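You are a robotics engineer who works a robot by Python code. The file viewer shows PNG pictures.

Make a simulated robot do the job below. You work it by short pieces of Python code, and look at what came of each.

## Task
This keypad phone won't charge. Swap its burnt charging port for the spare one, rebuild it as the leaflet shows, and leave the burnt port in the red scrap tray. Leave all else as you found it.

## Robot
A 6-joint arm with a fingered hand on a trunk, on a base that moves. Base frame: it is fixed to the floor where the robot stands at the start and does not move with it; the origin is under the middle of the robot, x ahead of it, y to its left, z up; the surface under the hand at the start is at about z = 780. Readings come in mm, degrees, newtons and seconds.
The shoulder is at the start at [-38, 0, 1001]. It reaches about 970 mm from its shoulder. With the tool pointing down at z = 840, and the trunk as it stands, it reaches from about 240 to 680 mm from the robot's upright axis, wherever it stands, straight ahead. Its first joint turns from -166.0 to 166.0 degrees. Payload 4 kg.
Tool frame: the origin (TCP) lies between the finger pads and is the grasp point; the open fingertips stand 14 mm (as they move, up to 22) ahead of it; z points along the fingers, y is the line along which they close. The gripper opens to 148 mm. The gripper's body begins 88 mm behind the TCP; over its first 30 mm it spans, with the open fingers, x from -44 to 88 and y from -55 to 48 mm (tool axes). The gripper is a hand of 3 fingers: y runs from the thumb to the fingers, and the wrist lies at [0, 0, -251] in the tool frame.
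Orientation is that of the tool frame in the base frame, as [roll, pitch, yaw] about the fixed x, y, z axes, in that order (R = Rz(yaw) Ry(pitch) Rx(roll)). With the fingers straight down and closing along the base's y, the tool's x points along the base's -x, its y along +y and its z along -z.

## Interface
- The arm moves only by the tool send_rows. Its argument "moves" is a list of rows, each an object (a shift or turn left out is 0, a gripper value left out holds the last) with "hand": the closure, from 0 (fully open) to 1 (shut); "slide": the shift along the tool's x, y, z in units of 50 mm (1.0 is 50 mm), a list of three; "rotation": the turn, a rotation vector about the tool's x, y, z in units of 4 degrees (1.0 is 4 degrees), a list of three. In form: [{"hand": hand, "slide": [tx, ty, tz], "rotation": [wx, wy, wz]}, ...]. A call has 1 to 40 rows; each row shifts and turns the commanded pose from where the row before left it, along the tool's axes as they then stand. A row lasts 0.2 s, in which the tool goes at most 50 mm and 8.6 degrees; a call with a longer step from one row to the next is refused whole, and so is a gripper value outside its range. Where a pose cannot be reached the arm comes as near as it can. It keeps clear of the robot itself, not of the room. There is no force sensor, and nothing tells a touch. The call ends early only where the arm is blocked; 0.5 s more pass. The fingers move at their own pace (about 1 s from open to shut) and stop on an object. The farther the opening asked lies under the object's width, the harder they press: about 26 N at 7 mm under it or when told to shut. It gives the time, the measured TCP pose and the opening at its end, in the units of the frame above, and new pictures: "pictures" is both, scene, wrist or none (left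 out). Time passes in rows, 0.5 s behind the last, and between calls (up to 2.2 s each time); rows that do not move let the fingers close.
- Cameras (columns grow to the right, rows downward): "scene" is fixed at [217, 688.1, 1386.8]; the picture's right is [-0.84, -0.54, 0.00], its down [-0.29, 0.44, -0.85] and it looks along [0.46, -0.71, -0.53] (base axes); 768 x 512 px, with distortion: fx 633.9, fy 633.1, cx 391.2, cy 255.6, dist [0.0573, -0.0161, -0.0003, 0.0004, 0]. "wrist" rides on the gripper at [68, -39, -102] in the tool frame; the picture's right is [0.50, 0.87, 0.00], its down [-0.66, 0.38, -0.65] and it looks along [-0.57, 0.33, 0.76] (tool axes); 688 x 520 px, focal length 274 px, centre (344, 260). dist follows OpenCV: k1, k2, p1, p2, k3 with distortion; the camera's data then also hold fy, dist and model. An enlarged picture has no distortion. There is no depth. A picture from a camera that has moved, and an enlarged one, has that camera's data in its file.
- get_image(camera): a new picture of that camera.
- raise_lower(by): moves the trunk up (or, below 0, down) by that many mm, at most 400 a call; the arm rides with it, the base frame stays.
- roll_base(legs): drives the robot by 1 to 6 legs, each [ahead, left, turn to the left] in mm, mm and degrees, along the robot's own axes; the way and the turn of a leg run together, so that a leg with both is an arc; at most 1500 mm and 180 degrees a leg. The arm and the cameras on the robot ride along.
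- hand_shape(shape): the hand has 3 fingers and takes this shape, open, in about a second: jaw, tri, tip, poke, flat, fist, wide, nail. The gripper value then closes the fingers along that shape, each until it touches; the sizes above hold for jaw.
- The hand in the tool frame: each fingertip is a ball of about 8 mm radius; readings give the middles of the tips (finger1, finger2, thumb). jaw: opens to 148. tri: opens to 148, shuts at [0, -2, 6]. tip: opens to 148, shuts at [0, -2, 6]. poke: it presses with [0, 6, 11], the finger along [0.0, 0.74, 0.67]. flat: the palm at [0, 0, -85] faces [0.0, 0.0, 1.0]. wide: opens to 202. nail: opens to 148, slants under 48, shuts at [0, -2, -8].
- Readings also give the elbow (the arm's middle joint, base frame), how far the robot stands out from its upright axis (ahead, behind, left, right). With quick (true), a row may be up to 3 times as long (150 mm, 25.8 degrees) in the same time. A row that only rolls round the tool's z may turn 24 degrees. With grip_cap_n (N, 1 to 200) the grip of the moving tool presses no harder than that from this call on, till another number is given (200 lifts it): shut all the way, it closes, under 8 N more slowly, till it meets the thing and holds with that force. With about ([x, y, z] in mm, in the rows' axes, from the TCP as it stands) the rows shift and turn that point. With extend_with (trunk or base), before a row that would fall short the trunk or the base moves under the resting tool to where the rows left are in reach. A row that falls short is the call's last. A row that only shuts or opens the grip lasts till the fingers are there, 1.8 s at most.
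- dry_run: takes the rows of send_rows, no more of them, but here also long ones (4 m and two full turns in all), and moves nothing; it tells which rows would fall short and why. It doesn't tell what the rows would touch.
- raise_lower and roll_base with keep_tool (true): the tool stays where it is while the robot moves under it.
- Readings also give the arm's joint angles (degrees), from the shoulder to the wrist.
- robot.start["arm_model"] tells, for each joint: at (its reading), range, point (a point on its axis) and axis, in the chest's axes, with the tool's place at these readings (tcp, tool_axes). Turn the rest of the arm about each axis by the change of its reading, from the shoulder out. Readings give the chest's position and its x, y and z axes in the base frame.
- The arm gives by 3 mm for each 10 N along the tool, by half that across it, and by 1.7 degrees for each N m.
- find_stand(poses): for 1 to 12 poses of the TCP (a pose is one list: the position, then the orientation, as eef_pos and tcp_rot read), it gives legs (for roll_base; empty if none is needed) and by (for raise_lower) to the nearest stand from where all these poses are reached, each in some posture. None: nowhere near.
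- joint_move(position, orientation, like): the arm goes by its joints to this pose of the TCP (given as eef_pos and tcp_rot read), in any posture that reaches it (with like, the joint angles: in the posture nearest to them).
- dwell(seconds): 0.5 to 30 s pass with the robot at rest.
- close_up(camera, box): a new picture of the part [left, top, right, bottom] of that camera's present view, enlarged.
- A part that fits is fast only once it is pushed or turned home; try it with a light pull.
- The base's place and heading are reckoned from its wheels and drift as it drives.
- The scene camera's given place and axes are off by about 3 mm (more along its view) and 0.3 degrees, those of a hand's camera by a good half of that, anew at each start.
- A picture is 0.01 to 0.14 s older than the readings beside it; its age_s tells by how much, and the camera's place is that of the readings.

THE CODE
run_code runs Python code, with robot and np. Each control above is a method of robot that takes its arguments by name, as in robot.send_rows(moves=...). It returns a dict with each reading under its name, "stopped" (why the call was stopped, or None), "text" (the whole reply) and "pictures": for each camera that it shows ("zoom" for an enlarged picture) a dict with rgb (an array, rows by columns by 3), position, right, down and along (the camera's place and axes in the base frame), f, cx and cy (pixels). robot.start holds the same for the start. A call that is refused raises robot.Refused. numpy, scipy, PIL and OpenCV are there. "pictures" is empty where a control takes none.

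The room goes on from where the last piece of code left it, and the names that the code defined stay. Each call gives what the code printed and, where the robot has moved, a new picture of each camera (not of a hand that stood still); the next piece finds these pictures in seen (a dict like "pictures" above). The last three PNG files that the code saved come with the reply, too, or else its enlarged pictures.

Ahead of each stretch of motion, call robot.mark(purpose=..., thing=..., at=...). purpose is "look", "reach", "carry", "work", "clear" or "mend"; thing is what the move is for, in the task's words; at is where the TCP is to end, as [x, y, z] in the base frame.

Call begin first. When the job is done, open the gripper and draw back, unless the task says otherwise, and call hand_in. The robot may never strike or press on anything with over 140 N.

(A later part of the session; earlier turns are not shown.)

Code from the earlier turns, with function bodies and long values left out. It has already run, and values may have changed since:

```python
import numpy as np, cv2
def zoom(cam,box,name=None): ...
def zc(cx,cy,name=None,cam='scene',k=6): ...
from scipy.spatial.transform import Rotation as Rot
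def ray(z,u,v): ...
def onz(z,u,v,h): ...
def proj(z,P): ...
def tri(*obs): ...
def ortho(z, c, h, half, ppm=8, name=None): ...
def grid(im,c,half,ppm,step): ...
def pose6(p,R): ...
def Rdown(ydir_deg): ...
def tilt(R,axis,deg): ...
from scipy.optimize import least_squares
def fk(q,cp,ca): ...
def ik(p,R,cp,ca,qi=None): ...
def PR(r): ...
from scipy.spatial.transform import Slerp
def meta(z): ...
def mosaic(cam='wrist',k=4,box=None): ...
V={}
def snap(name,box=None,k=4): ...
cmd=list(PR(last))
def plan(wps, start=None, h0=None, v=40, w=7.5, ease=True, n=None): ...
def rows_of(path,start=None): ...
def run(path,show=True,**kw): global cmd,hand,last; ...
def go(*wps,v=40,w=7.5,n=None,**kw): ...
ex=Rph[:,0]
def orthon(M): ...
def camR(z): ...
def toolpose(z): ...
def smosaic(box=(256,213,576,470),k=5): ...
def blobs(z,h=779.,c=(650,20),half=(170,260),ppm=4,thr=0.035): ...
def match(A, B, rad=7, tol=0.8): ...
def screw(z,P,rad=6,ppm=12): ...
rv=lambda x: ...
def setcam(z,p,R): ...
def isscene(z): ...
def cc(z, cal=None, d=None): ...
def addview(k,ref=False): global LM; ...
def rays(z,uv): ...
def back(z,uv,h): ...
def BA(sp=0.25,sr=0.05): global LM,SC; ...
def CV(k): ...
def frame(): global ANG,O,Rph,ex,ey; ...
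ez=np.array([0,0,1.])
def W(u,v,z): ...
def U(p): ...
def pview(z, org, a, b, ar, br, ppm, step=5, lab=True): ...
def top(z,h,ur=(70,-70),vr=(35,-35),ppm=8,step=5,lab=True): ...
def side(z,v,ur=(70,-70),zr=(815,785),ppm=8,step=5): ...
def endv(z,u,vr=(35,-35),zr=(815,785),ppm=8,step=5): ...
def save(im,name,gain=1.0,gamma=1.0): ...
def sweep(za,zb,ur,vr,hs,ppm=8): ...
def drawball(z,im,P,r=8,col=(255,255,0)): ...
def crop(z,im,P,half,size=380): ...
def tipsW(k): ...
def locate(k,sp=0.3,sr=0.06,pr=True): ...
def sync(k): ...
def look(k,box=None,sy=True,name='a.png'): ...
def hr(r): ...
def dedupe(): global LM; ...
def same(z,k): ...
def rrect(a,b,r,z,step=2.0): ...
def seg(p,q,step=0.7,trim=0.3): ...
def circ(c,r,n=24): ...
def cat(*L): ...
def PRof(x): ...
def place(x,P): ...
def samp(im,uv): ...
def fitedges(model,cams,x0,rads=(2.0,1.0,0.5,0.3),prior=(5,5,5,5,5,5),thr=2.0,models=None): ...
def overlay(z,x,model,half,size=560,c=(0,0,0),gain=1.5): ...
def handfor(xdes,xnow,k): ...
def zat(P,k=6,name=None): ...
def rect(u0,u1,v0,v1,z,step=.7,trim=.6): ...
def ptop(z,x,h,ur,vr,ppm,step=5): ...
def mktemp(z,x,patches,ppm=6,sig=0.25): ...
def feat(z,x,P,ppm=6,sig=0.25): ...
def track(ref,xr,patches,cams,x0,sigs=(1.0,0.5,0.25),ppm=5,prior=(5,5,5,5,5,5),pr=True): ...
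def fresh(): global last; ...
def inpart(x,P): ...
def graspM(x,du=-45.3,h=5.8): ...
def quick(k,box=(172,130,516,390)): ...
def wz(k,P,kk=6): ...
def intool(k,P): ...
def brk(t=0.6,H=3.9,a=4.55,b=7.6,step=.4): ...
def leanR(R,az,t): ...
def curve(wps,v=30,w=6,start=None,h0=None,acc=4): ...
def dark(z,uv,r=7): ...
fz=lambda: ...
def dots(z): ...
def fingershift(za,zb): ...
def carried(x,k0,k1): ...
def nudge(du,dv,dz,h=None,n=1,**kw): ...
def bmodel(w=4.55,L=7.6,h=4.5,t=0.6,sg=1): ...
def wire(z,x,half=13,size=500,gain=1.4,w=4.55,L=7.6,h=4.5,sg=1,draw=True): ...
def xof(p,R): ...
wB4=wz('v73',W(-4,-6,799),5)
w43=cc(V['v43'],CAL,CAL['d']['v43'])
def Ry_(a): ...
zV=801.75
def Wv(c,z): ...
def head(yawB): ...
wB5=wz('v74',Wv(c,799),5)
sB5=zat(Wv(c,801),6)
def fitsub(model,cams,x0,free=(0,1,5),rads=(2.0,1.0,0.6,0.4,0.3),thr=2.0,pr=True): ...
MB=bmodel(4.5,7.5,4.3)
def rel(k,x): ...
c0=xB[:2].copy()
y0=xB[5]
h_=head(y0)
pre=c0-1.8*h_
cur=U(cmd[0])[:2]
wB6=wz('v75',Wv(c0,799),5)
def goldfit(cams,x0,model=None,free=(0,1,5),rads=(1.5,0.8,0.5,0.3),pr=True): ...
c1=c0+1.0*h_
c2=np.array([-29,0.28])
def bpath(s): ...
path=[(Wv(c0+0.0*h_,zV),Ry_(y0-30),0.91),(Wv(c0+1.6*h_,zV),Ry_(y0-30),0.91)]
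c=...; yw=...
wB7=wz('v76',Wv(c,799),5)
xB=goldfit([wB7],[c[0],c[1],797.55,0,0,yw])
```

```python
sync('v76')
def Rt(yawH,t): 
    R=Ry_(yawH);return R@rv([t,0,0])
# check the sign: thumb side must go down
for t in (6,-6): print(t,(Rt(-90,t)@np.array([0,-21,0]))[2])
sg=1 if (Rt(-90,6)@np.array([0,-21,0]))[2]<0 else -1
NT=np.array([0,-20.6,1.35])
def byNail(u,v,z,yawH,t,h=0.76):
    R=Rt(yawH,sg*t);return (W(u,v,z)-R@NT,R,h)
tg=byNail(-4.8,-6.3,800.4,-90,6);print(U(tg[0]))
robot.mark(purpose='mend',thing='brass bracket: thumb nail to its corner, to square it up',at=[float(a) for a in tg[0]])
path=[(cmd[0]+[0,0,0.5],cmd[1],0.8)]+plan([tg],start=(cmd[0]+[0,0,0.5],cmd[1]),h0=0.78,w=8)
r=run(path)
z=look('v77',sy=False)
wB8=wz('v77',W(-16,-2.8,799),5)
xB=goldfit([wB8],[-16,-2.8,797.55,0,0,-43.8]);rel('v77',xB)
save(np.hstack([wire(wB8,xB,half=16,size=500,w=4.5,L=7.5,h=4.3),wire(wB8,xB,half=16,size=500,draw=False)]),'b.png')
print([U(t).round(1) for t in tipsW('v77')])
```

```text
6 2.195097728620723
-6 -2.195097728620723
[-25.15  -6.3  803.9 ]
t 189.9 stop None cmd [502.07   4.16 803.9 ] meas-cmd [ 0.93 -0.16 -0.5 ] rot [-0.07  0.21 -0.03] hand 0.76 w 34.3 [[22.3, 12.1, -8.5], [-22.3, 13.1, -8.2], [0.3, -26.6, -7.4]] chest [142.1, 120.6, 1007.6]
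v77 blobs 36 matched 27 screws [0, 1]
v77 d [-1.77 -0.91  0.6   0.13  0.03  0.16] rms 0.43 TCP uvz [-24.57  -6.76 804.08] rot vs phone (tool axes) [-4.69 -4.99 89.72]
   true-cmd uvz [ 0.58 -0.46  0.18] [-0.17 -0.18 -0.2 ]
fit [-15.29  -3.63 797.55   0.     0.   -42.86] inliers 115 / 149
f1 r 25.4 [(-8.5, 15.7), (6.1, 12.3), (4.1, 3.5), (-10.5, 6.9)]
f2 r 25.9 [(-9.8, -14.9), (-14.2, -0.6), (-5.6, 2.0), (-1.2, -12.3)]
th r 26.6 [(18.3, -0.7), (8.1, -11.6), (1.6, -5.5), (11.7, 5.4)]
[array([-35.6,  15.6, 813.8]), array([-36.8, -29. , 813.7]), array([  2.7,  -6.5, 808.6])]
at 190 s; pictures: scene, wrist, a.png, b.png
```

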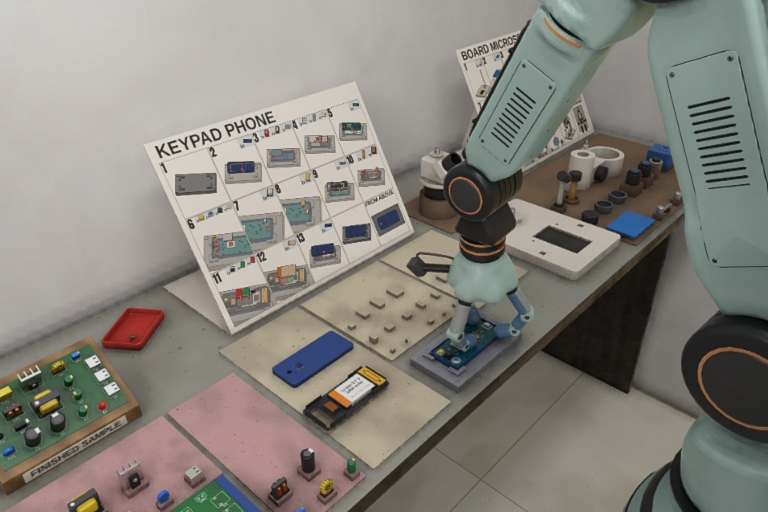

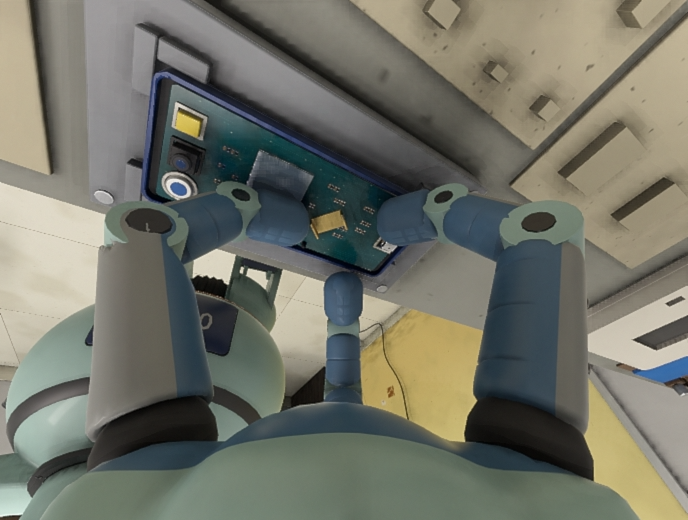

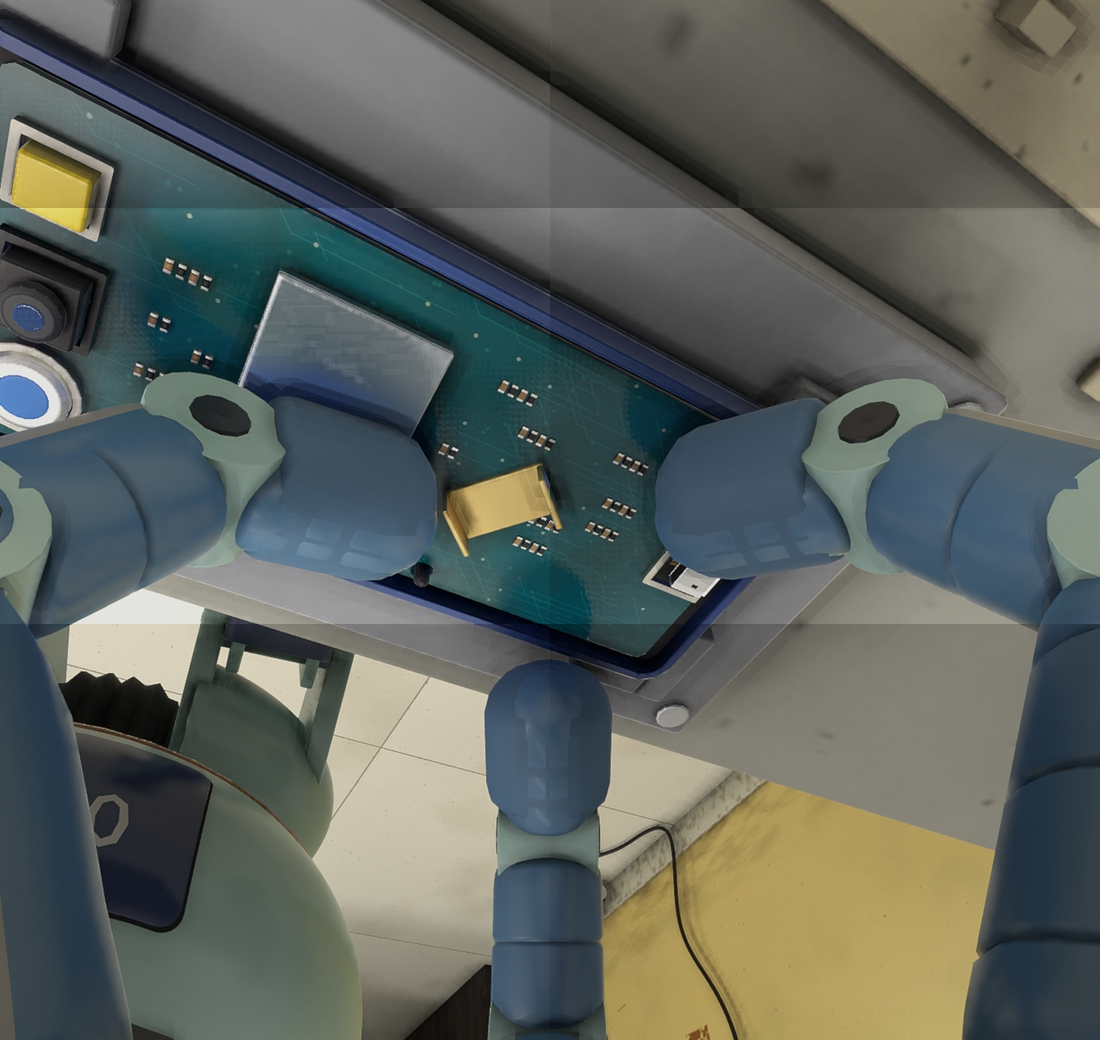

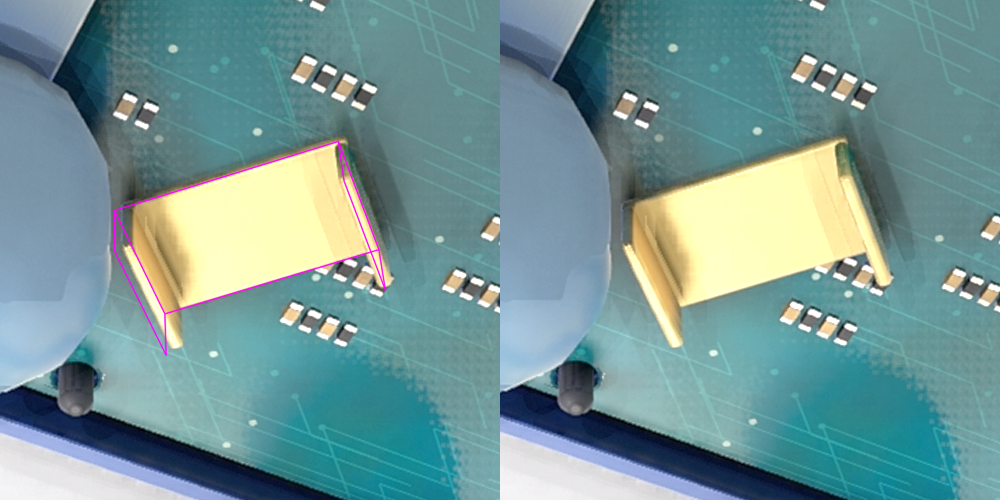

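```python
def bboxes(w=4.5,L=7.5,h=4.3,t=0.6):
    def bx(x0,x1,y0,y1,z0,z1): return np.array([(x,y,z) for x in (x0,x1) for y in (y0,y1) for z in (z0,z1)],float)
    return [bx(-w,w,-L,L,0,t),bx(-w,w,-L,-L+t,0,h),bx(-w,w,L-t,L,0,h)]
def allE(B):
    S=[]
    for b in B:
        for i in range(8):
            for j in range(i+1,8):
                if (abs(b[i]-b[j])>1e-6).sum()==1 and np.linalg.norm(b[i]-b[j])>1: S.append(seg(b[i],b[j],.4,.5))
    return cat(*S)
def silfit(cams,x0,free=(0,1,5),rads=(1.2,0.7,0.4,0.25),dims=(4.5,7.5,4.3),pr=True):
    B=bboxes(*dims);P,t=allE(B)
    x=np.array(x0,float);free=list(free);ims=[cv2.GaussianBlur(z['rgb'].astype(np.float32),(0,0),0.8) for z in cams]
    blue=lambda c:(c[...,2]>1.13*c[...,1])&(c[...,0]>0.5*c[...,2])
    for rad in rads:
        T=[]
        for z,im in zip(cams,ims):
            Pw=place(x,P);uv=proj(z,Pw);d=proj(z,place(x,P+0.1*t))-uv;d/=np.linalg.norm(d,axis=1)[:,None];n=np.c_[-d[:,1],d[:,0]]
            sc=z['f']/((Pw-z['position'])@z['along']);s=np.linspace(-1,1,41)
            H=[cv2.convexHull(proj(z,place(x,b)).astype(np.float32)) for b in B]
            ins=lambda Q:np.array([any(cv2.pointPolygonTest(h,(float(q[0]),float(q[1])),False)>0 for h in H) for q in Q])
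            a=ins(uv+0.04*sc[:,None]*n);b=ins(uv-0.04*sc[:,None]*n);sil=a!=b;n=np.where(a[:,None],-n,n) # n points outward
            g=uv[:,None]+(s[None]*rad*sc[:,None])[...,None]*n[:,None]
            Oc=samp(im,g+0.8*n[:,None]);Ic=samp(im,g-0.8*n[:,None]);far=samp(im,g+3*n[:,None]);near=samp(im,g-3*n[:,None])
            gd=lambda c:(c[...,0]-c[...,2])/(c.sum(-1)+30)
            G=(gd(Ic)-gd(Oc))*(1-0.4*s**2)*(~blue(near))*(~blue(far))*(gd(far)<0.02)
            j=G.argmax(1);ok=sil&(G.max(1)>0.012)&(j>0)&(j<40)
            T.append((z,P[ok],g[np.arange(len(j)),j][ok],n[ok],sc[ok]))
        xs=x.copy()
        def f(y):
            xx=x.copy();xx[free]=y
            return np.concatenate([((proj(z,place(xx,P_))-q)*n).sum(1)/sc/0.1 for z,P_,q,n,sc in T if len(P_)]+[(y-xs[free])*0.3])
        s=least_squares(f,x[free],loss='cauchy',f_scale=max(rad*3,1));x[free]=s.x
    if pr: print('fit',x,'inliers',int((abs(s.fun)<1.5).sum()),'/',len(s.fun))
    return x
xB=silfit([wB8],[-15.4,-3.1,797.55,0,0,-43.])
save(np.hstack([wire(wB8,xB,half=12,size=500,w=4.5,L=7.5,h=4.3),wire(wB4,silfit([wB4],[-7,-7,797.55,0,0,-38.6]),half=12,size=500,w=4.5,L=7.5,h=4.3)]),'b.png')
# board-based check of the localisation
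def boardshift(z,ur=(-9,-36),vr=(14,-10),h=798.05,ref=None):
    ref=ref or w43;ppm=12
    A=top(ref,h,ur,vr,ppm,lab=False).astype(np.float32);B_=top(z,h,(ur[0]+3,ur[1]-3),(vr[0]+3,vr[1]-3),ppm,lab=False).astype(np.float32)
    f=lambda I:np.clip((lambda g:g-cv2.GaussianBlur(g,(0,0),10))(cv2.GaussianBlur(I[...,0],(0,0),1.2))/ (np.median(I[...,1])+1e-3),-.5,.5)
    m=cv2.matchTemplate(f(B_),f(A),cv2.TM_CCOEFF_NORMED);_,mx,_,l=cv2.minMaxLoc(m)
    return np.array([3-l[0]/ppm,3-l[1]/ppm]).round(2),round(mx,2)
z77=CV('v77')
print(boardshift(z77,(-27,-36),(6,-3)),boardshift(z77,(-5,-19),(15,7)),boardshift(z77,(-42,-46),(7,-7),798.5))
```

```text
fit [-15.15  -3.26 797.55   0.     0.   -42.92] inliers 123 / 150
fit [ -6.73  -6.89 797.55   0.     0.   -38.99] inliers 125 / 154
(array([0., 0.]), 0.93) (array([0., 0.]), 0.92) (array([ 0.  , -0.17]), 0.61)
at 190 s; pictures: b.png
```

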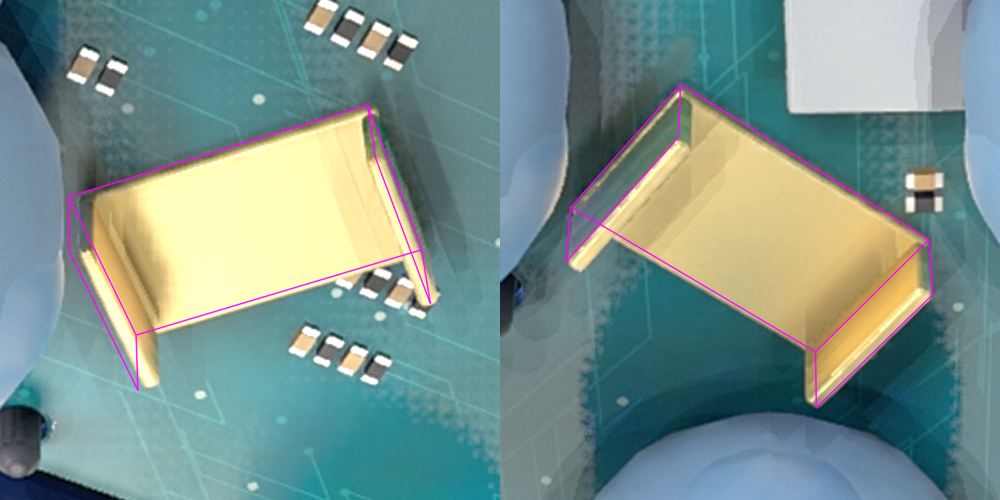

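```python
sync('v77')
def nailpos(k):
    z=CV(k);return U(z['tp']+z['tR']@NT)
print(nailpos('v77'))
R0=cmd[1].copy()
def NP(u,v,z,R=None,h=0.76):
    R=R0 if R is None else R;return (W(u,v,z)-R@NT,R,h)
robot.mark(purpose='mend',thing='brass bracket: push its corner to square it up',at=[float(a) for a in NP(-15,-8.5,800.4)[0]])
r=run([NP(-6.5,-6.6,800.4),NP(-8.5,-6.8,800.4),NP(-10.7,-7.3,800.4),NP(-13,-8,800.4),NP(-14.8,-8.6,800.4)])
z=look('v78',sy=False,name=None)
wB9=wz('v78',W(-20,-2.8,799),5);print(nailpos('v78'),boardshift(z,(-27,-36),(6,-3)))
save(top(wB9,797.9,(-5,-40),(14,-16),22,2),'a.png',1.1,0.9)
```

```text
[ -4.23  -6.83 800.52]
t 191.2 stop None cmd [498.22  -5.32 803.96] meas-cmd [1.08 0.02 0.34] rot [-0.02  0.11  0.19] hand 0.76 w 34.3 [[22.3, 12.1, -8.5], [-22.3, 13.1, -8.2], [0.3, -26.6, -7.4]] chest [142.2, 120.4, 1007.6]
v78 blobs 40 matched 26 screws [0, 1]
v78 d [ 0.35 -0.46 -1.82  0.08 -0.05  0.04] rms 0.54 TCP uvz [-34.68  -7.87 803.64] rot vs phone (tool axes) [-4.7  -4.99 89.59]
   true-cmd uvz [ 0.46  0.66 -0.31] [-0.    0.01 -0.12]
[-14.34  -7.99 800.08] (array([ 0.  , -0.08]), 0.56)
at 191 s; pictures: scene, wrist, a.png
```

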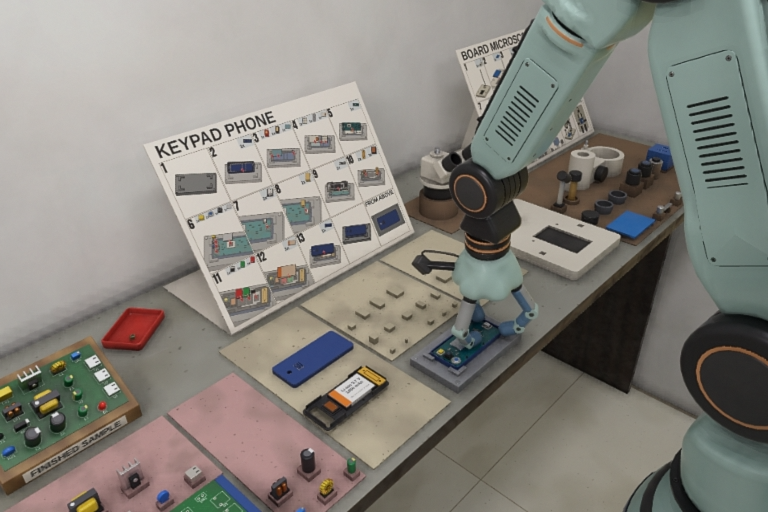

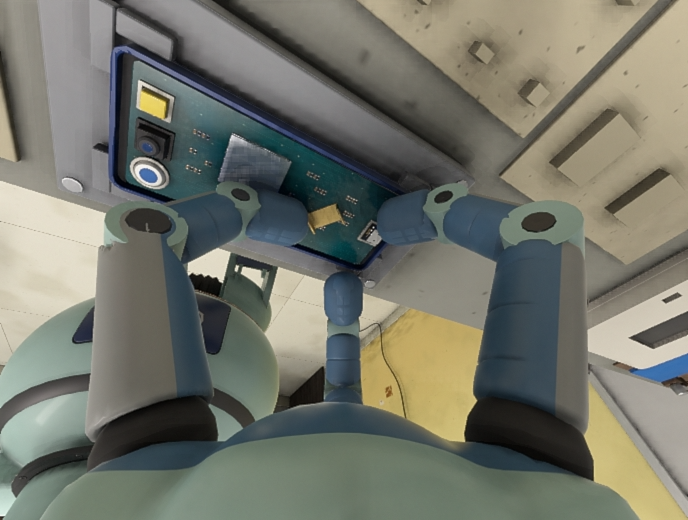

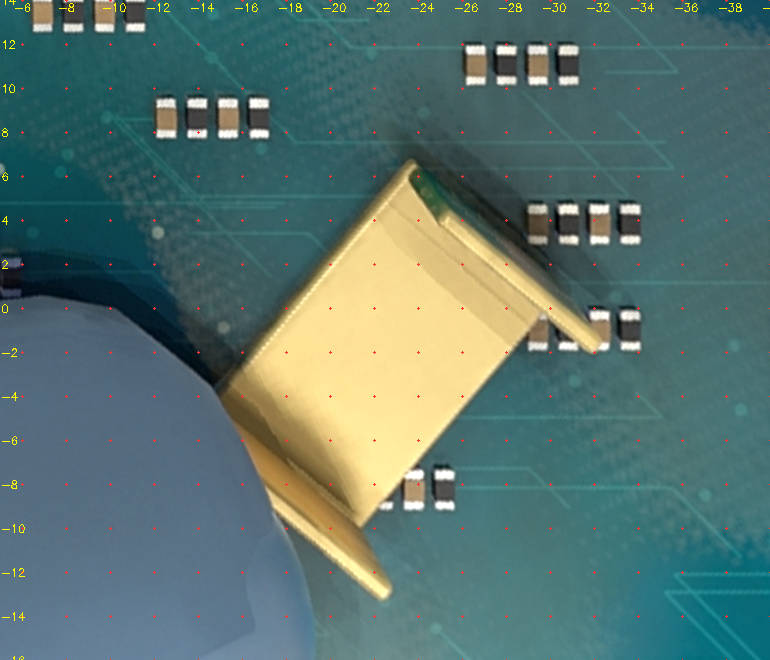

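```python
xB=silfit([wB9],[-22.3,-1.9,797.55,0,0,-41.]);print([U(p).round(1) for p in place(xB,[(4.5,-7.5,0),(-4.5,7.5,0)])])
sync('v78');R0=cmd[1].copy()
robot.mark(purpose='mend',thing='brass bracket: push its corner to square it up',at=[float(a) for a in NP(-21,-5.2,800.3)[0]])
r=run([NP(-13.4,-6.2,800.3),NP(-13.2,-3.9,800.3),NP(-14.8,-3.6,800.3),NP(-16.8,-3.8,800.3),NP(-18.8,-4.3,800.3),NP(-20.6,-5.0,800.3)])
z=look('v79',sy=False,name=None)
wB10=wz('v79',W(-28,-2.8,799),5);print(nailpos('v79'),boardshift(z,(-5,-19),(15,7)))
save(top(wB10,797.9,(-12,-47),(14,-16),22,2),'a.png',1.1,0.9)
```

```text
fit [-22.3   -1.95 797.55   0.     0.   -39.51] inliers 114 / 122
[array([-14.1,  -4.9, 797.6]), array([-30.5,   1. , 797.6])]
t 192.7 stop None cmd [500.84 -11.64 803.86] meas-cmd [ 1.26 -0.56  1.54] rot [-0.13  0.02  0.06] hand 0.76 w 34.3 [[22.3, 12.1, -8.5], [-22.3, 13.1, -8.2], [0.3, -26.6, -7.4]] chest [142.2, 120.4, 1007.6]
v79 blobs 41 matched 27 screws [1]
v79 d [-0.44 -0.19 -0.47  0.1   0.08  0.02] rms 0.36 TCP uvz [-41.66  -5.35 803.85] rot vs phone (tool axes) [-4.71 -5.   89.6 ]
   true-cmd uvz [-0.72 -0.47 -0.  ] [-0.01 -0.01  0.01]
[-21.32  -5.46 800.29] (array([0., 0.]), 0.93)
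at 193 s; pictures: scene, wrist, a.png
```

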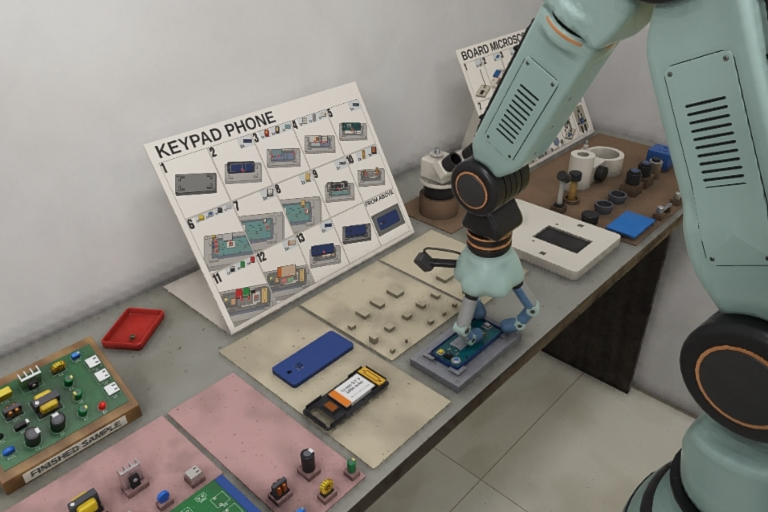

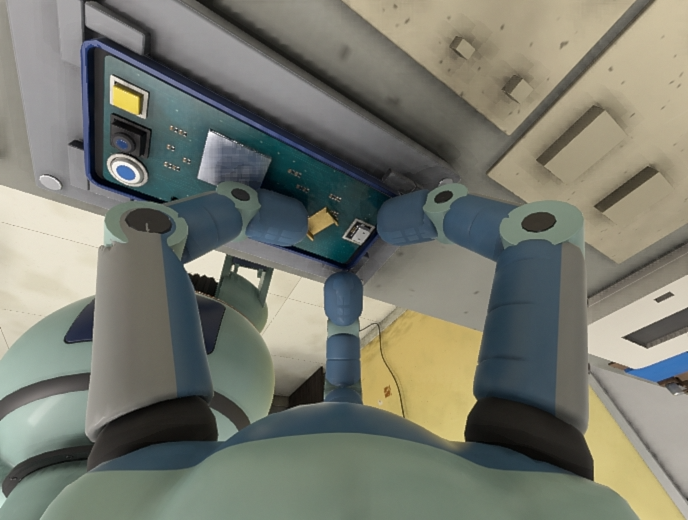

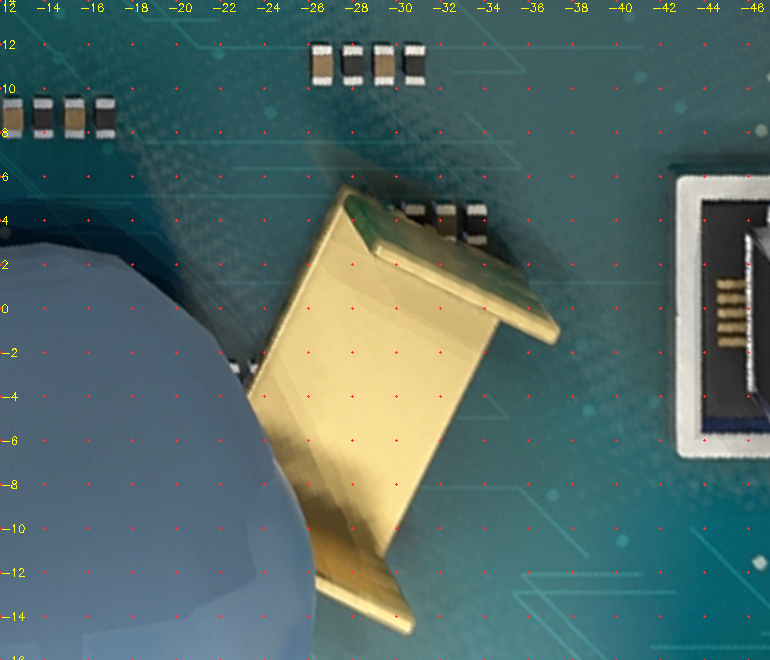

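```python
xB=silfit([wB10],[-28.3,-3.3,797.55,0,0,-25.5])
sync('v79');R0=cmd[1].copy()
Q=U(place(xB,(-2.5,-7.5,0))[0])[:2];yh=np.array([np.sin(np.radians(xB[5])),np.cos(np.radians(xB[5]))]);N0=Q+[-0.9,-4]
a_=N0-1.9*yh;b_=N0+3.9*yh+[0.3,0.1];print(a_,b_)
robot.mark(purpose='mend',thing='brass bracket: push it toward the middle of the board',at=[float(a) for a in NP(*b_,800.4)[0]])
r=run([NP(-19.8,-8.5,800.4),NP(-19.8,-13.5,800.4),NP(-22.8,-16.2,800.4),NP(*a_,800.4),NP(*(a_+(b_-a_)*0.35),800.4),NP(*(a_+(b_-a_)*0.7),800.4),NP(*b_,800.4)])
z=look('v80',sy=False,name=None)
wB11=wz('v80',W(-30,-0.8,799),5);print(nailpos('v80'),boardshift(z,(-5,-19),(15,7)))
save(top(wB11,797.9,(-12,-47),(14,-16),22,2),'a.png',1.1,0.9)
```

```text
fit [-28.38  -3.19 797.55   0.     0.   -26.36] inliers 107 / 113
[-27.35 -16.72] [-29.62 -11.42]
t 194.4 stop None cmd [493.01 -19.47 803.96] meas-cmd [ 1.59 -0.33  0.24] rot [-0.1   0.11  0.08] hand 0.76 w 34.3 [[22.3, 12.1, -8.5], [-22.3, 13.1, -8.2], [0.3, -26.6, -7.4]] chest [142.2, 120.4, 1007.6]
v80 blobs 27 matched 19 screws [3]
v80 d [-1.05 -0.32  1.11  0.04  0.08  0.07] rms 0.56 TCP uvz [-49.6  -11.18 804.38] rot vs phone (tool axes) [-4.65 -4.99 89.62]
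   true-cmd uvz [0.35 0.13 0.42] [ 0.04 -0.02  0.01]
[-29.26 -11.29 800.83] (array([ 0.17, -0.17]), 0.95)
at 194 s; pictures: scene, wrist, a.png
```

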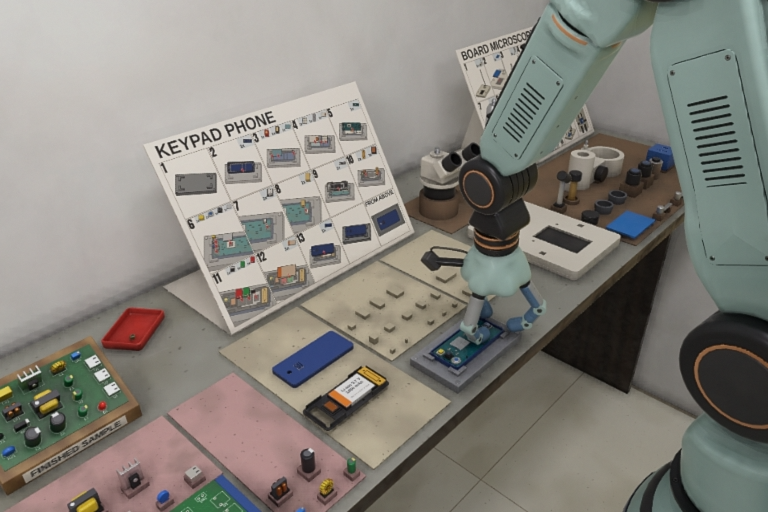

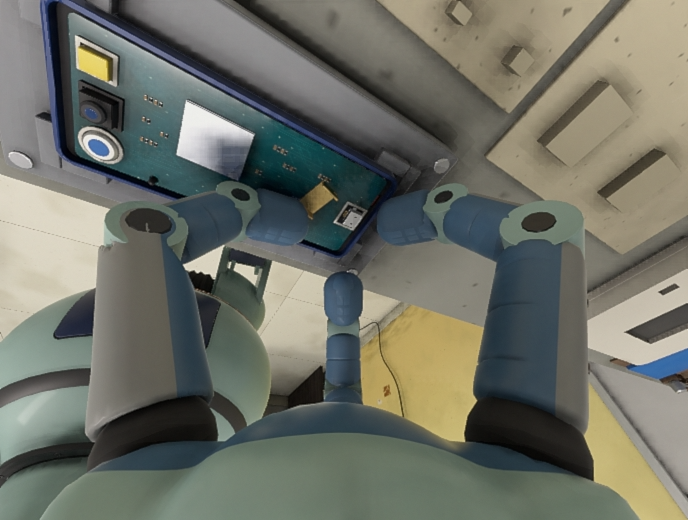

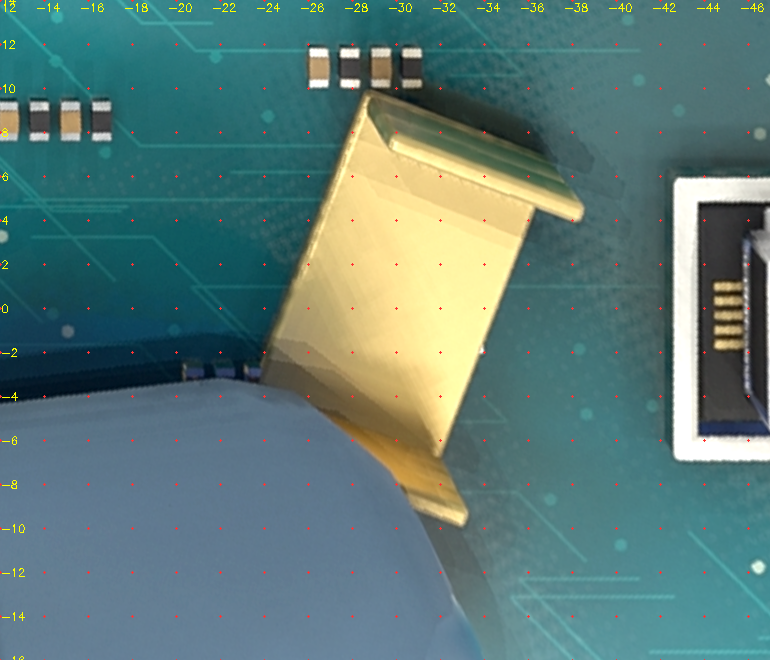

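```python
xB=silfit([wB11],[-30.4,1.35,797.55,0,0,-19.7])
sync('v80');R0=cmd[1].copy()
robot.mark(purpose='mend',thing='brass bracket: push it square up to the port frame',at=[float(a) for a in NP(-31,-5.5,800.3)[0]])
r=run([NP(-26,-11.8,800.3),NP(-22,-9.5,800.3),NP(-21.6,-5,800.3),NP(-22.5,-2.8,800.3),NP(-24.6,-3.1,800.3),NP(-26.8,-3.9,800.3),NP(-29,-4.7,800.3),NP(-30.7,-5.3,800.3)])
z=look('v81',sy=False,name=None)
wB12=wz('v81',W(-36,-0.8,799),5);print(nailpos('v81'),boardshift(z,(-5,-19),(15,7)))
save(top(wB12,797.9,(-20,-55),(14,-16),22,2),'a.png',1.1,0.9)
```

```text
fit [-30.21   1.37 797.55   0.     0.   -20.91] inliers 124 / 129
t 196.3 stop None cmd [498.86 -21.55 803.85] meas-cmd [-0.56 -1.05 -0.45] rot [-0.16 -0.    0.09] hand 0.76 w 34.3 [[22.3, 12.1, -8.5], [-22.3, 13.1, -8.2], [0.3, -26.6, -7.4]] chest [142.1, 120.4, 1007.6]
v81 blobs 40 matched 30 screws [3]
v81 d [ 0.02  0.56 -0.26  0.02 -0.02  0.01] rms 0.29 TCP uvz [-51.42  -5.4  803.52] rot vs phone (tool axes) [-4.7  -4.99 89.6 ]
   true-cmd uvz [-0.38 -0.22 -0.32] [-0.03  0.03 -0.01]
[-31.08  -5.52 799.97] (array([ 0.08, -0.08]), 0.94)
at 196 s; pictures: scene, wrist, a.png
```

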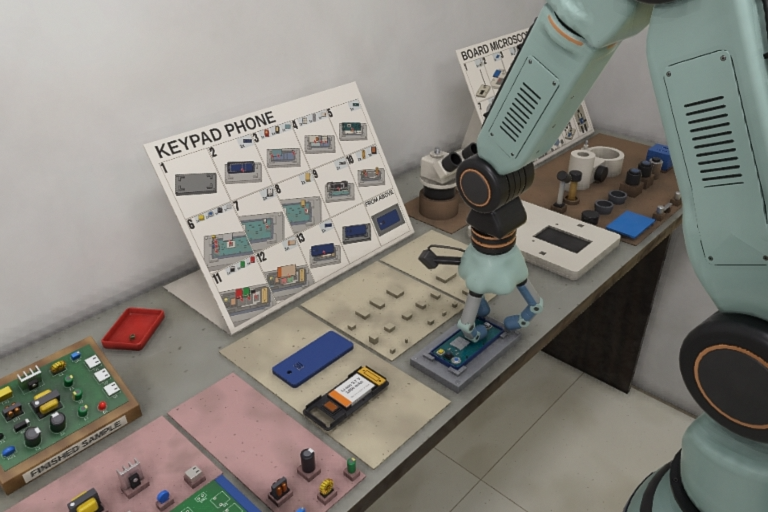

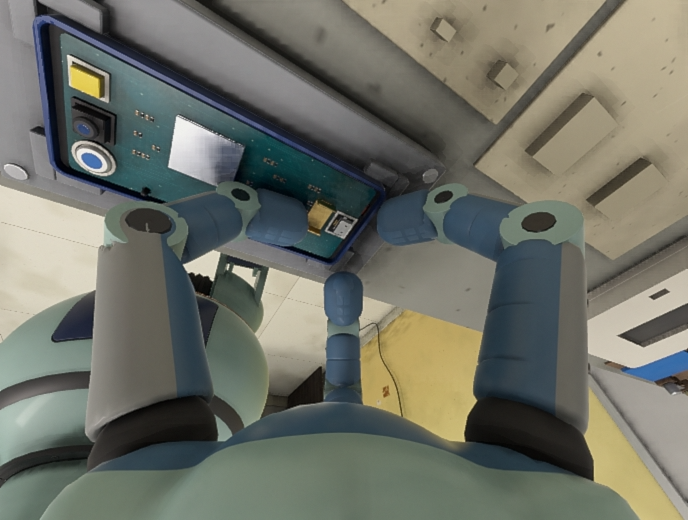

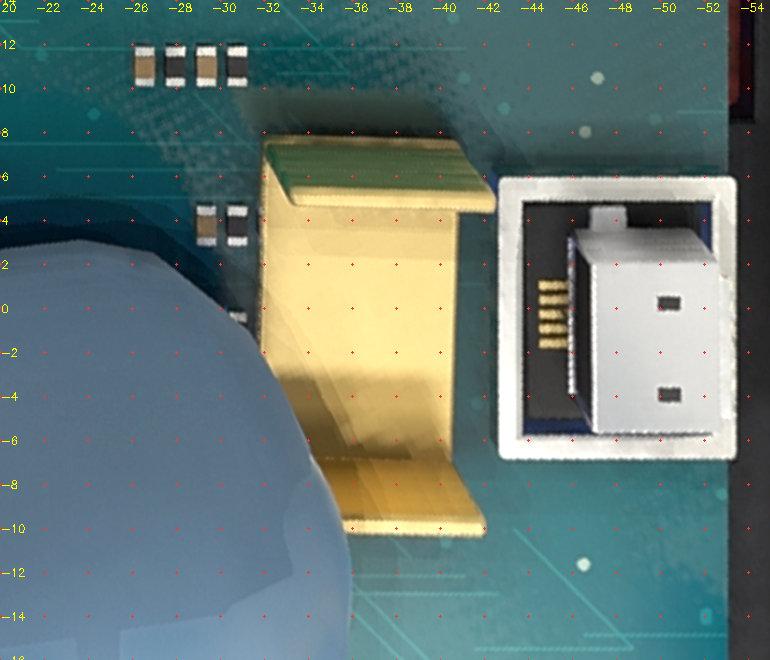

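```python
xB=silfit([wB12],[-36.1,0.2,797.55,0,0,-1.3])
sync('v81')
R2=Rt(-90,sg*2.5)
Rm=Slerp([0,1],Rot.from_matrix([cmd[1],R2]))(0.5).as_matrix()
robot.mark(purpose='mend',thing='brass bracket: thumb nail down behind its plate',at=[float(a) for a in NP(-29.6,0.2,797.2,R2)[0]])
r=run([NP(-29.4,-4,800.2,cmd[1]),NP(-29.2,-1,799.8,Rm),NP(-29.3,0.2,798.8,R2),NP(-29.5,0.2,797.8,R2),NP(-29.6,0.2,796.9,R2)])
z=look('v82',sy=False,name=None)
wB13=wz('v82',W(-38,0,799),5);print(nailpos('v82'),boardshift(z,(-5,-19),(15,7)))
save(top(wB13,797.9,(-20,-55),(14,-16),22,2),'a.png',1.1,0.9)
print([U(t).round(1) for t in tipsW('v82')])
```

```text
fit [-36.21   0.22 797.55   0.     0.    -1.74] inliers 113 / 131
t 197.5 stop None cmd [504.33 -21.55 799.15] meas-cmd [2.07 0.15 2.35] rot [ 0.2  -0.03 -0.43] hand 0.76 w 34.8 [[22.3, 12.1, -8.5], [-22.3, 13.1, -8.2], [0.3, -26.6, -7.4]] chest [142.1, 120.5, 1007.7]
v82 blobs 32 matched 28 screws [1]
v82 d [-0.42 -1.37 -0.14 -0.02 -0.02 -0.03] rms 0.4 TCP uvz [-50.2    0.86 800.94] rot vs phone (tool axes) [-1.8  -1.73 90.27]
   true-cmd uvz [-0.08  0.66  1.79] [0.25 0.04 0.29]
[-29.67   0.97 798.78] (array([0., 0.]), 0.59)
[array([-62.1,  23.1, 809.9]), array([-62.9, -21.5, 809.6]), array([-23.3,   1.3, 807.3])]
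at 197 s; pictures: scene, wrist, a.png
```

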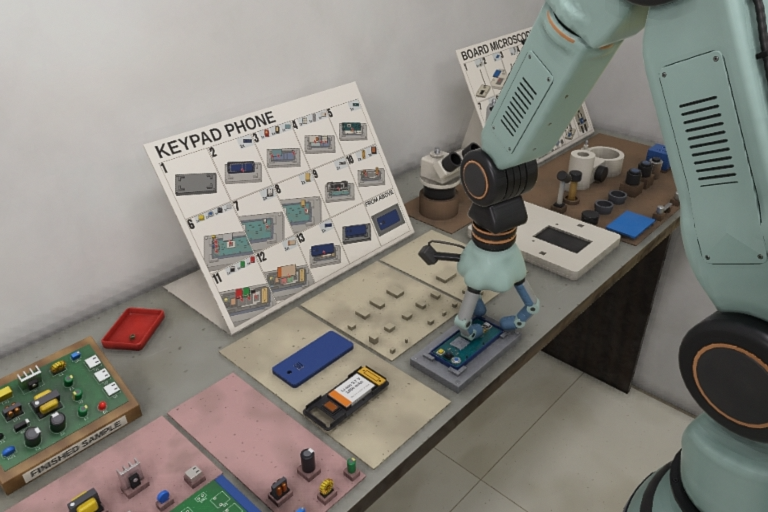

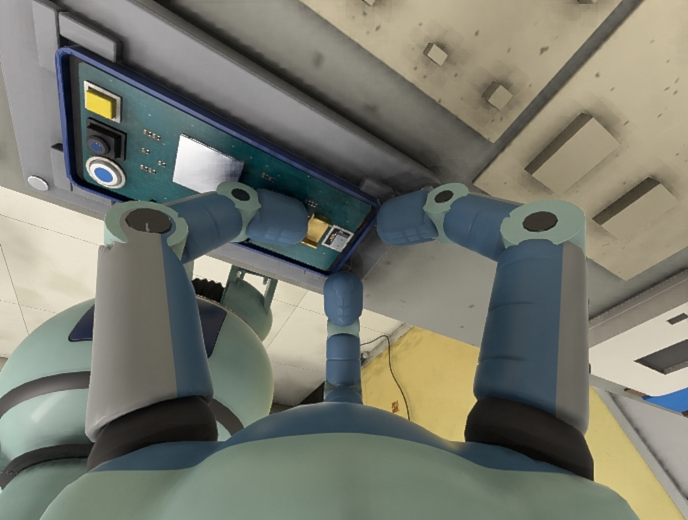

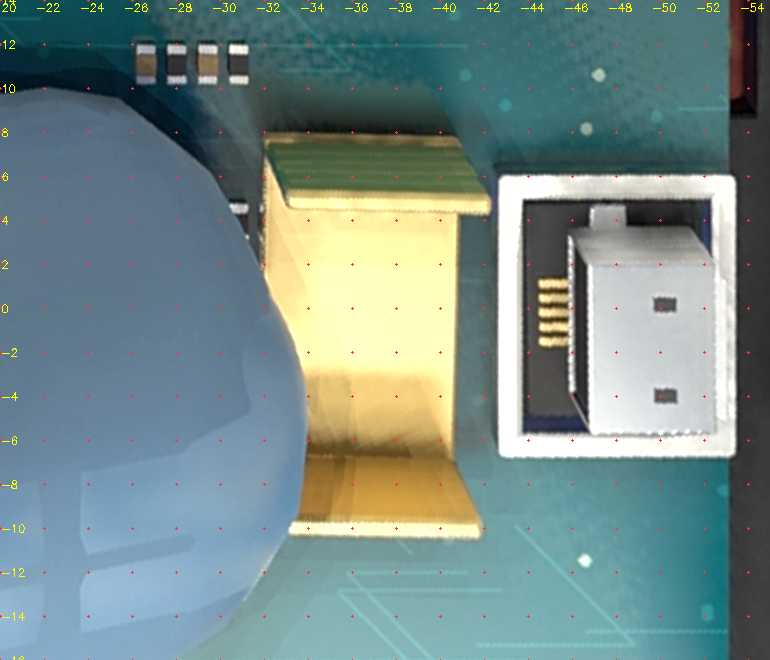

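```python
R5=Rt(-90,sg*5.2)
Rm=Slerp([0,1],Rot.from_matrix([cmd[1],R5]))(0.5).as_matrix()
r=run([NP(-29.6,-0.1,797.2,Rm),NP(-29.6,-0.3,797.0,R5)])
z=look('v83',sy=False,name=None)
print(nailpos('v83'),boardshift(z,(-5,-19),(15,7)))
print([U(t).round(1) for t in tipsW('v83')])
s=zat(W(-35,0,803),6); save(s['rgb'],'c.png',1.2,0.8)
```

```text
t 198.1 stop None cmd [503.86 -21.34 800.21] meas-cmd [2.44 0.44 1.49] rot [ 0.38 -0.17 -0.33] hand 0.76 w 35.0 [[22.3, 12.1, -8.5], [-22.3, 13.1, -8.2], [-0.3, -25.3, -7.7]] chest [142.0, 120.7, 1007.6]
v83 blobs 39 matched 29 screws [1]
v83 d [ 0.57 -0.39 -0.35 -0.01 -0.04  0.03] rms 0.28 TCP uvz [-49.78   0.71 801.1 ] rot vs phone (tool axes) [-3.76 -3.67 90.2 ]
   true-cmd uvz [0.22 1.01 0.89] [0.47 0.05 0.26]
[-29.36   0.8  798.06] (array([0., 0.]), 0.6)
[array([-61.2,  22.9, 810.6]), array([-62.1, -21.7, 810.3]), array([-23.9,   0.5, 806.7])]
at 198 s; pictures: scene, wrist, c.png
```

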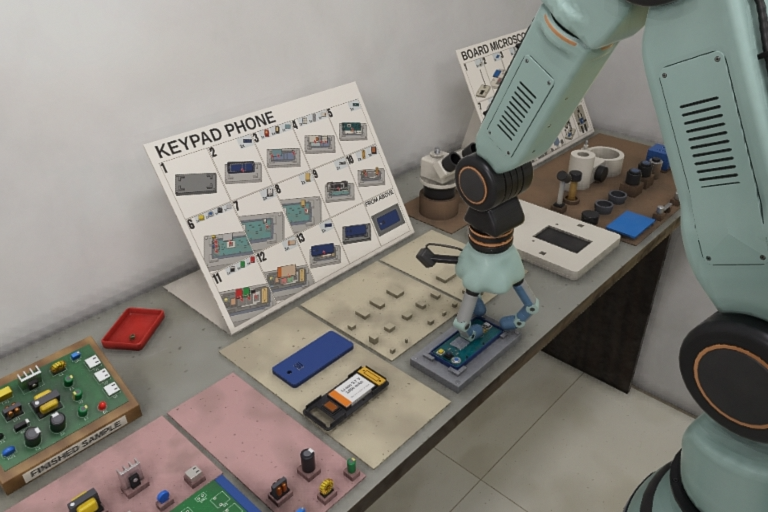

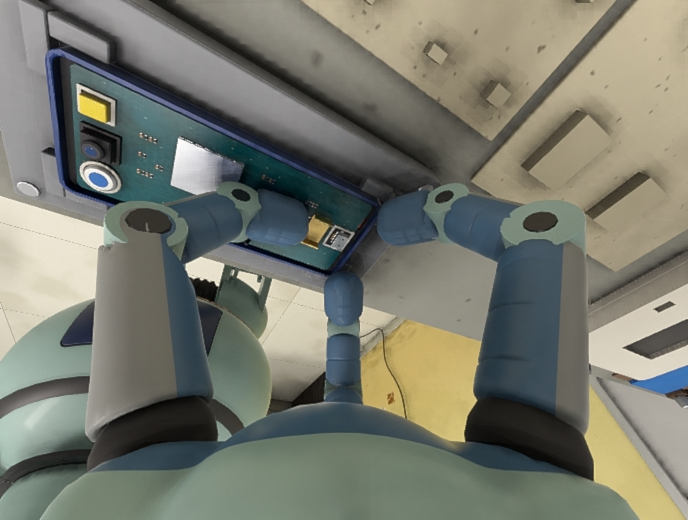

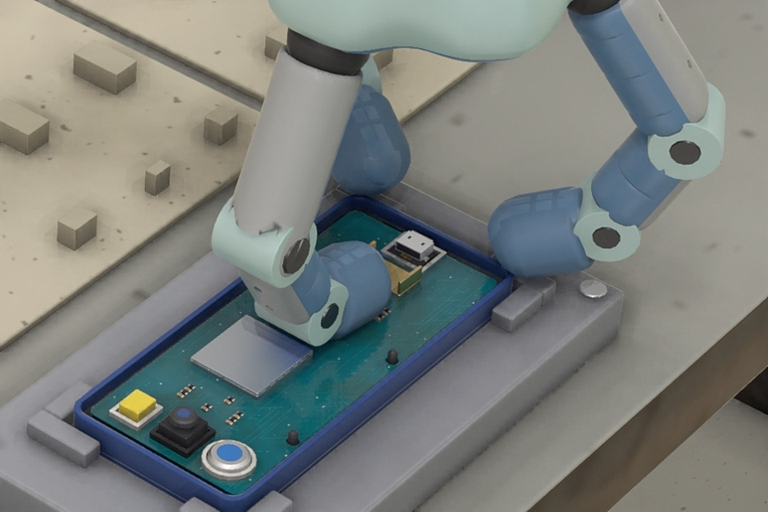

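```python
NT=np.array([0,-20.55,1.85]);print(nailpos('v83'))
robot.mark(purpose='mend',thing='brass bracket: slide the thumb nail under its plate',at=[float(a) for a in cmd[0]-5.6*ex])
r=nudge(-3.9,-0.15,0.2,n=3)
z=look('v84',sy=False,name=None)
wB14=wz('v84',W(-38,0,799),5);print(nailpos('v84'),boardshift(z,(-5,-19),(15,7)))
save(top(wB14,797.9,(-24,-55),(14,-14),22,2),'a.png',1.1,0.9)
s=zat(W(-35,0,803),6); save(s['rgb'],'c.png',1.2,0.8)
xB=silfit([wB14],[-37.5,0.2,797.55,0,0,-1.])
```

```text
[-29.45   0.8  797.56]
t 198.9 stop None cmd [503.06 -25.16 800.41] meas-cmd [1.04 0.26 1.19] rot [ 0.49 -0.08 -0.43] hand 0.76 w 35.0 [[22.3, 12.1, -8.5], [-22.3, 13.1, -8.2], [0.2, -26.4, -7.2]] chest [142.0, 120.6, 1007.6]
v84 blobs 40 matched 32 screws []
v84 d [-0.58 -0.01 -0.66  0.06  0.03  0.09] rms 0.41 TCP uvz [-53.64  -0.09 801.  ] rot vs phone (tool axes) [-3.69 -3.63 90.31]
   true-cmd uvz [0.25 0.36 0.58] [0.54 0.02 0.36]
[-33.31   0.04 797.48] (array([0.  , 0.17]), 0.64)
fit [-37.38   0.44 797.55   0.     0.    -0.16] inliers 89 / 108
at 199 s; pictures: scene, wrist, a.png, c.png
```

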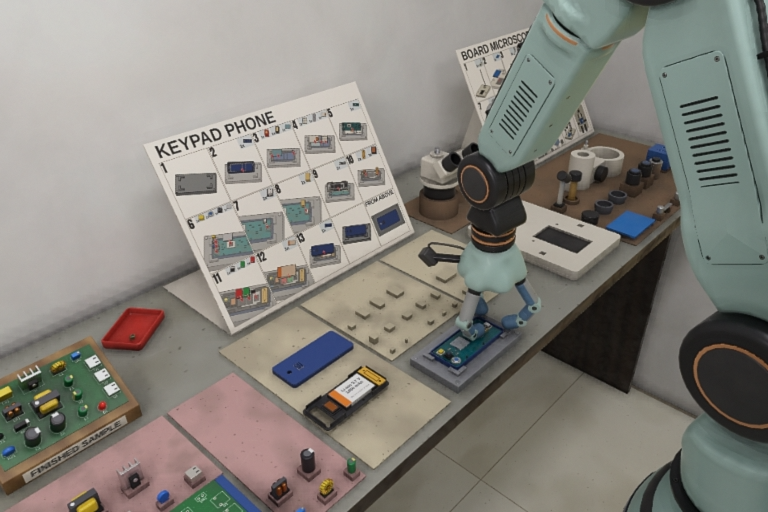

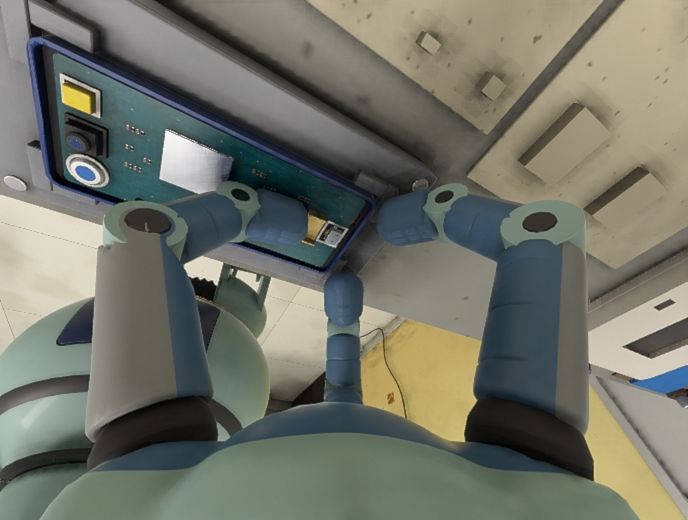

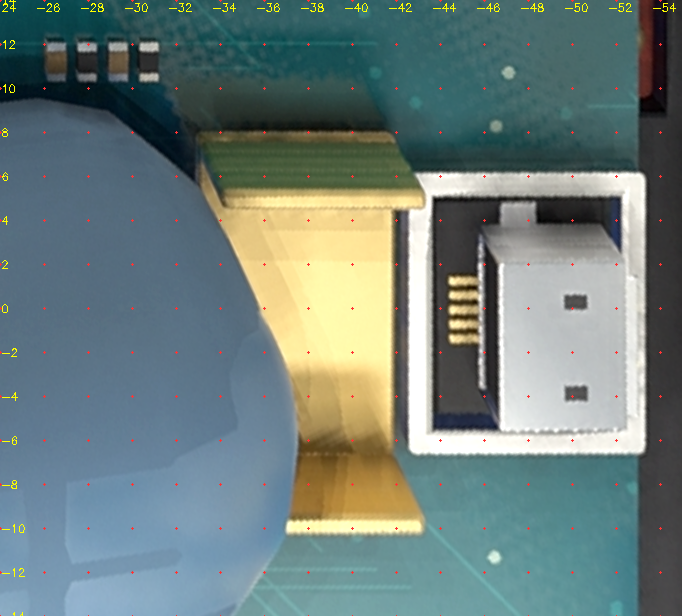

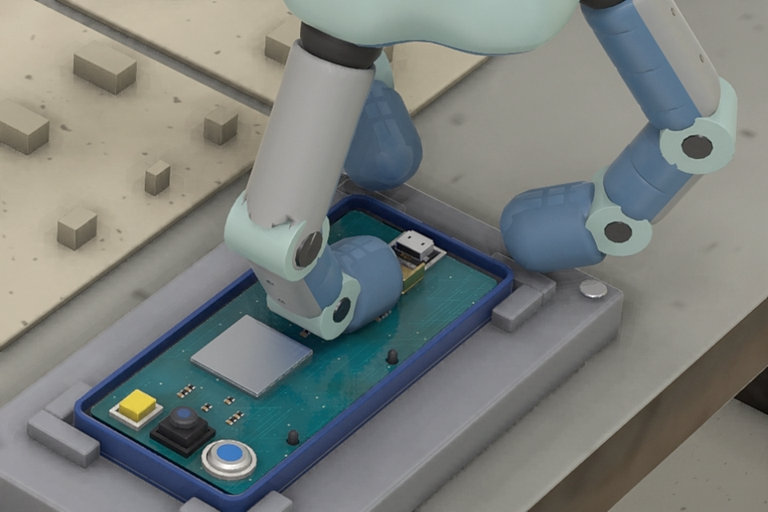

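```python
NT=np.array([0,-20.95,1.85])
r=nudge(-2.2,0.1,0.0,n=3)
z=look('v85',sy=False,name=None)
wB15=wz('v85',W(-38,0,799),6);print(nailpos('v85'),boardshift(z,(-5,-19),(15,7)))
save(top(wB15,797.9,(-24,-55),(14,-14),22,2),'a.png',1.1,0.9)
s85=zat(W(-35,0,803),6)
save(np.hstack([side(s85,-7.25,(-28,-52),(808,794),22,2),side(wB15,7.75,(-28,-52),(808,794),22,2)]),'c.png',1.2,0.8)
```

```text
t 200.1 stop None cmd [502.79 -27.34 800.41] meas-cmd [0.41 0.74 1.89] rot [ 0.49 -0.08 -0.43] hand 0.76 w 35.3 [[22.3, 12.1, -8.5], [-22.3, 13.1, -8.2], [-0.4, -27.0, -8.2]] chest [142.1, 120.7, 1007.6]
v85 blobs 36 matched 30 screws []
v85 d [-0.49 -0.55 -0.63  0.05  0.02  0.05] rms 0.37 TCP uvz [-55.22  -0.15 801.23] rot vs phone (tool axes) [-3.69 -3.63 90.34]
   true-cmd uvz [0.88 0.2  0.82] [0.54 0.02 0.39]
[-34.49  -0.   797.69] (array([0.  , 0.17]), 0.67)
at 200 s; pictures: scene, wrist, a.png, c.png
```

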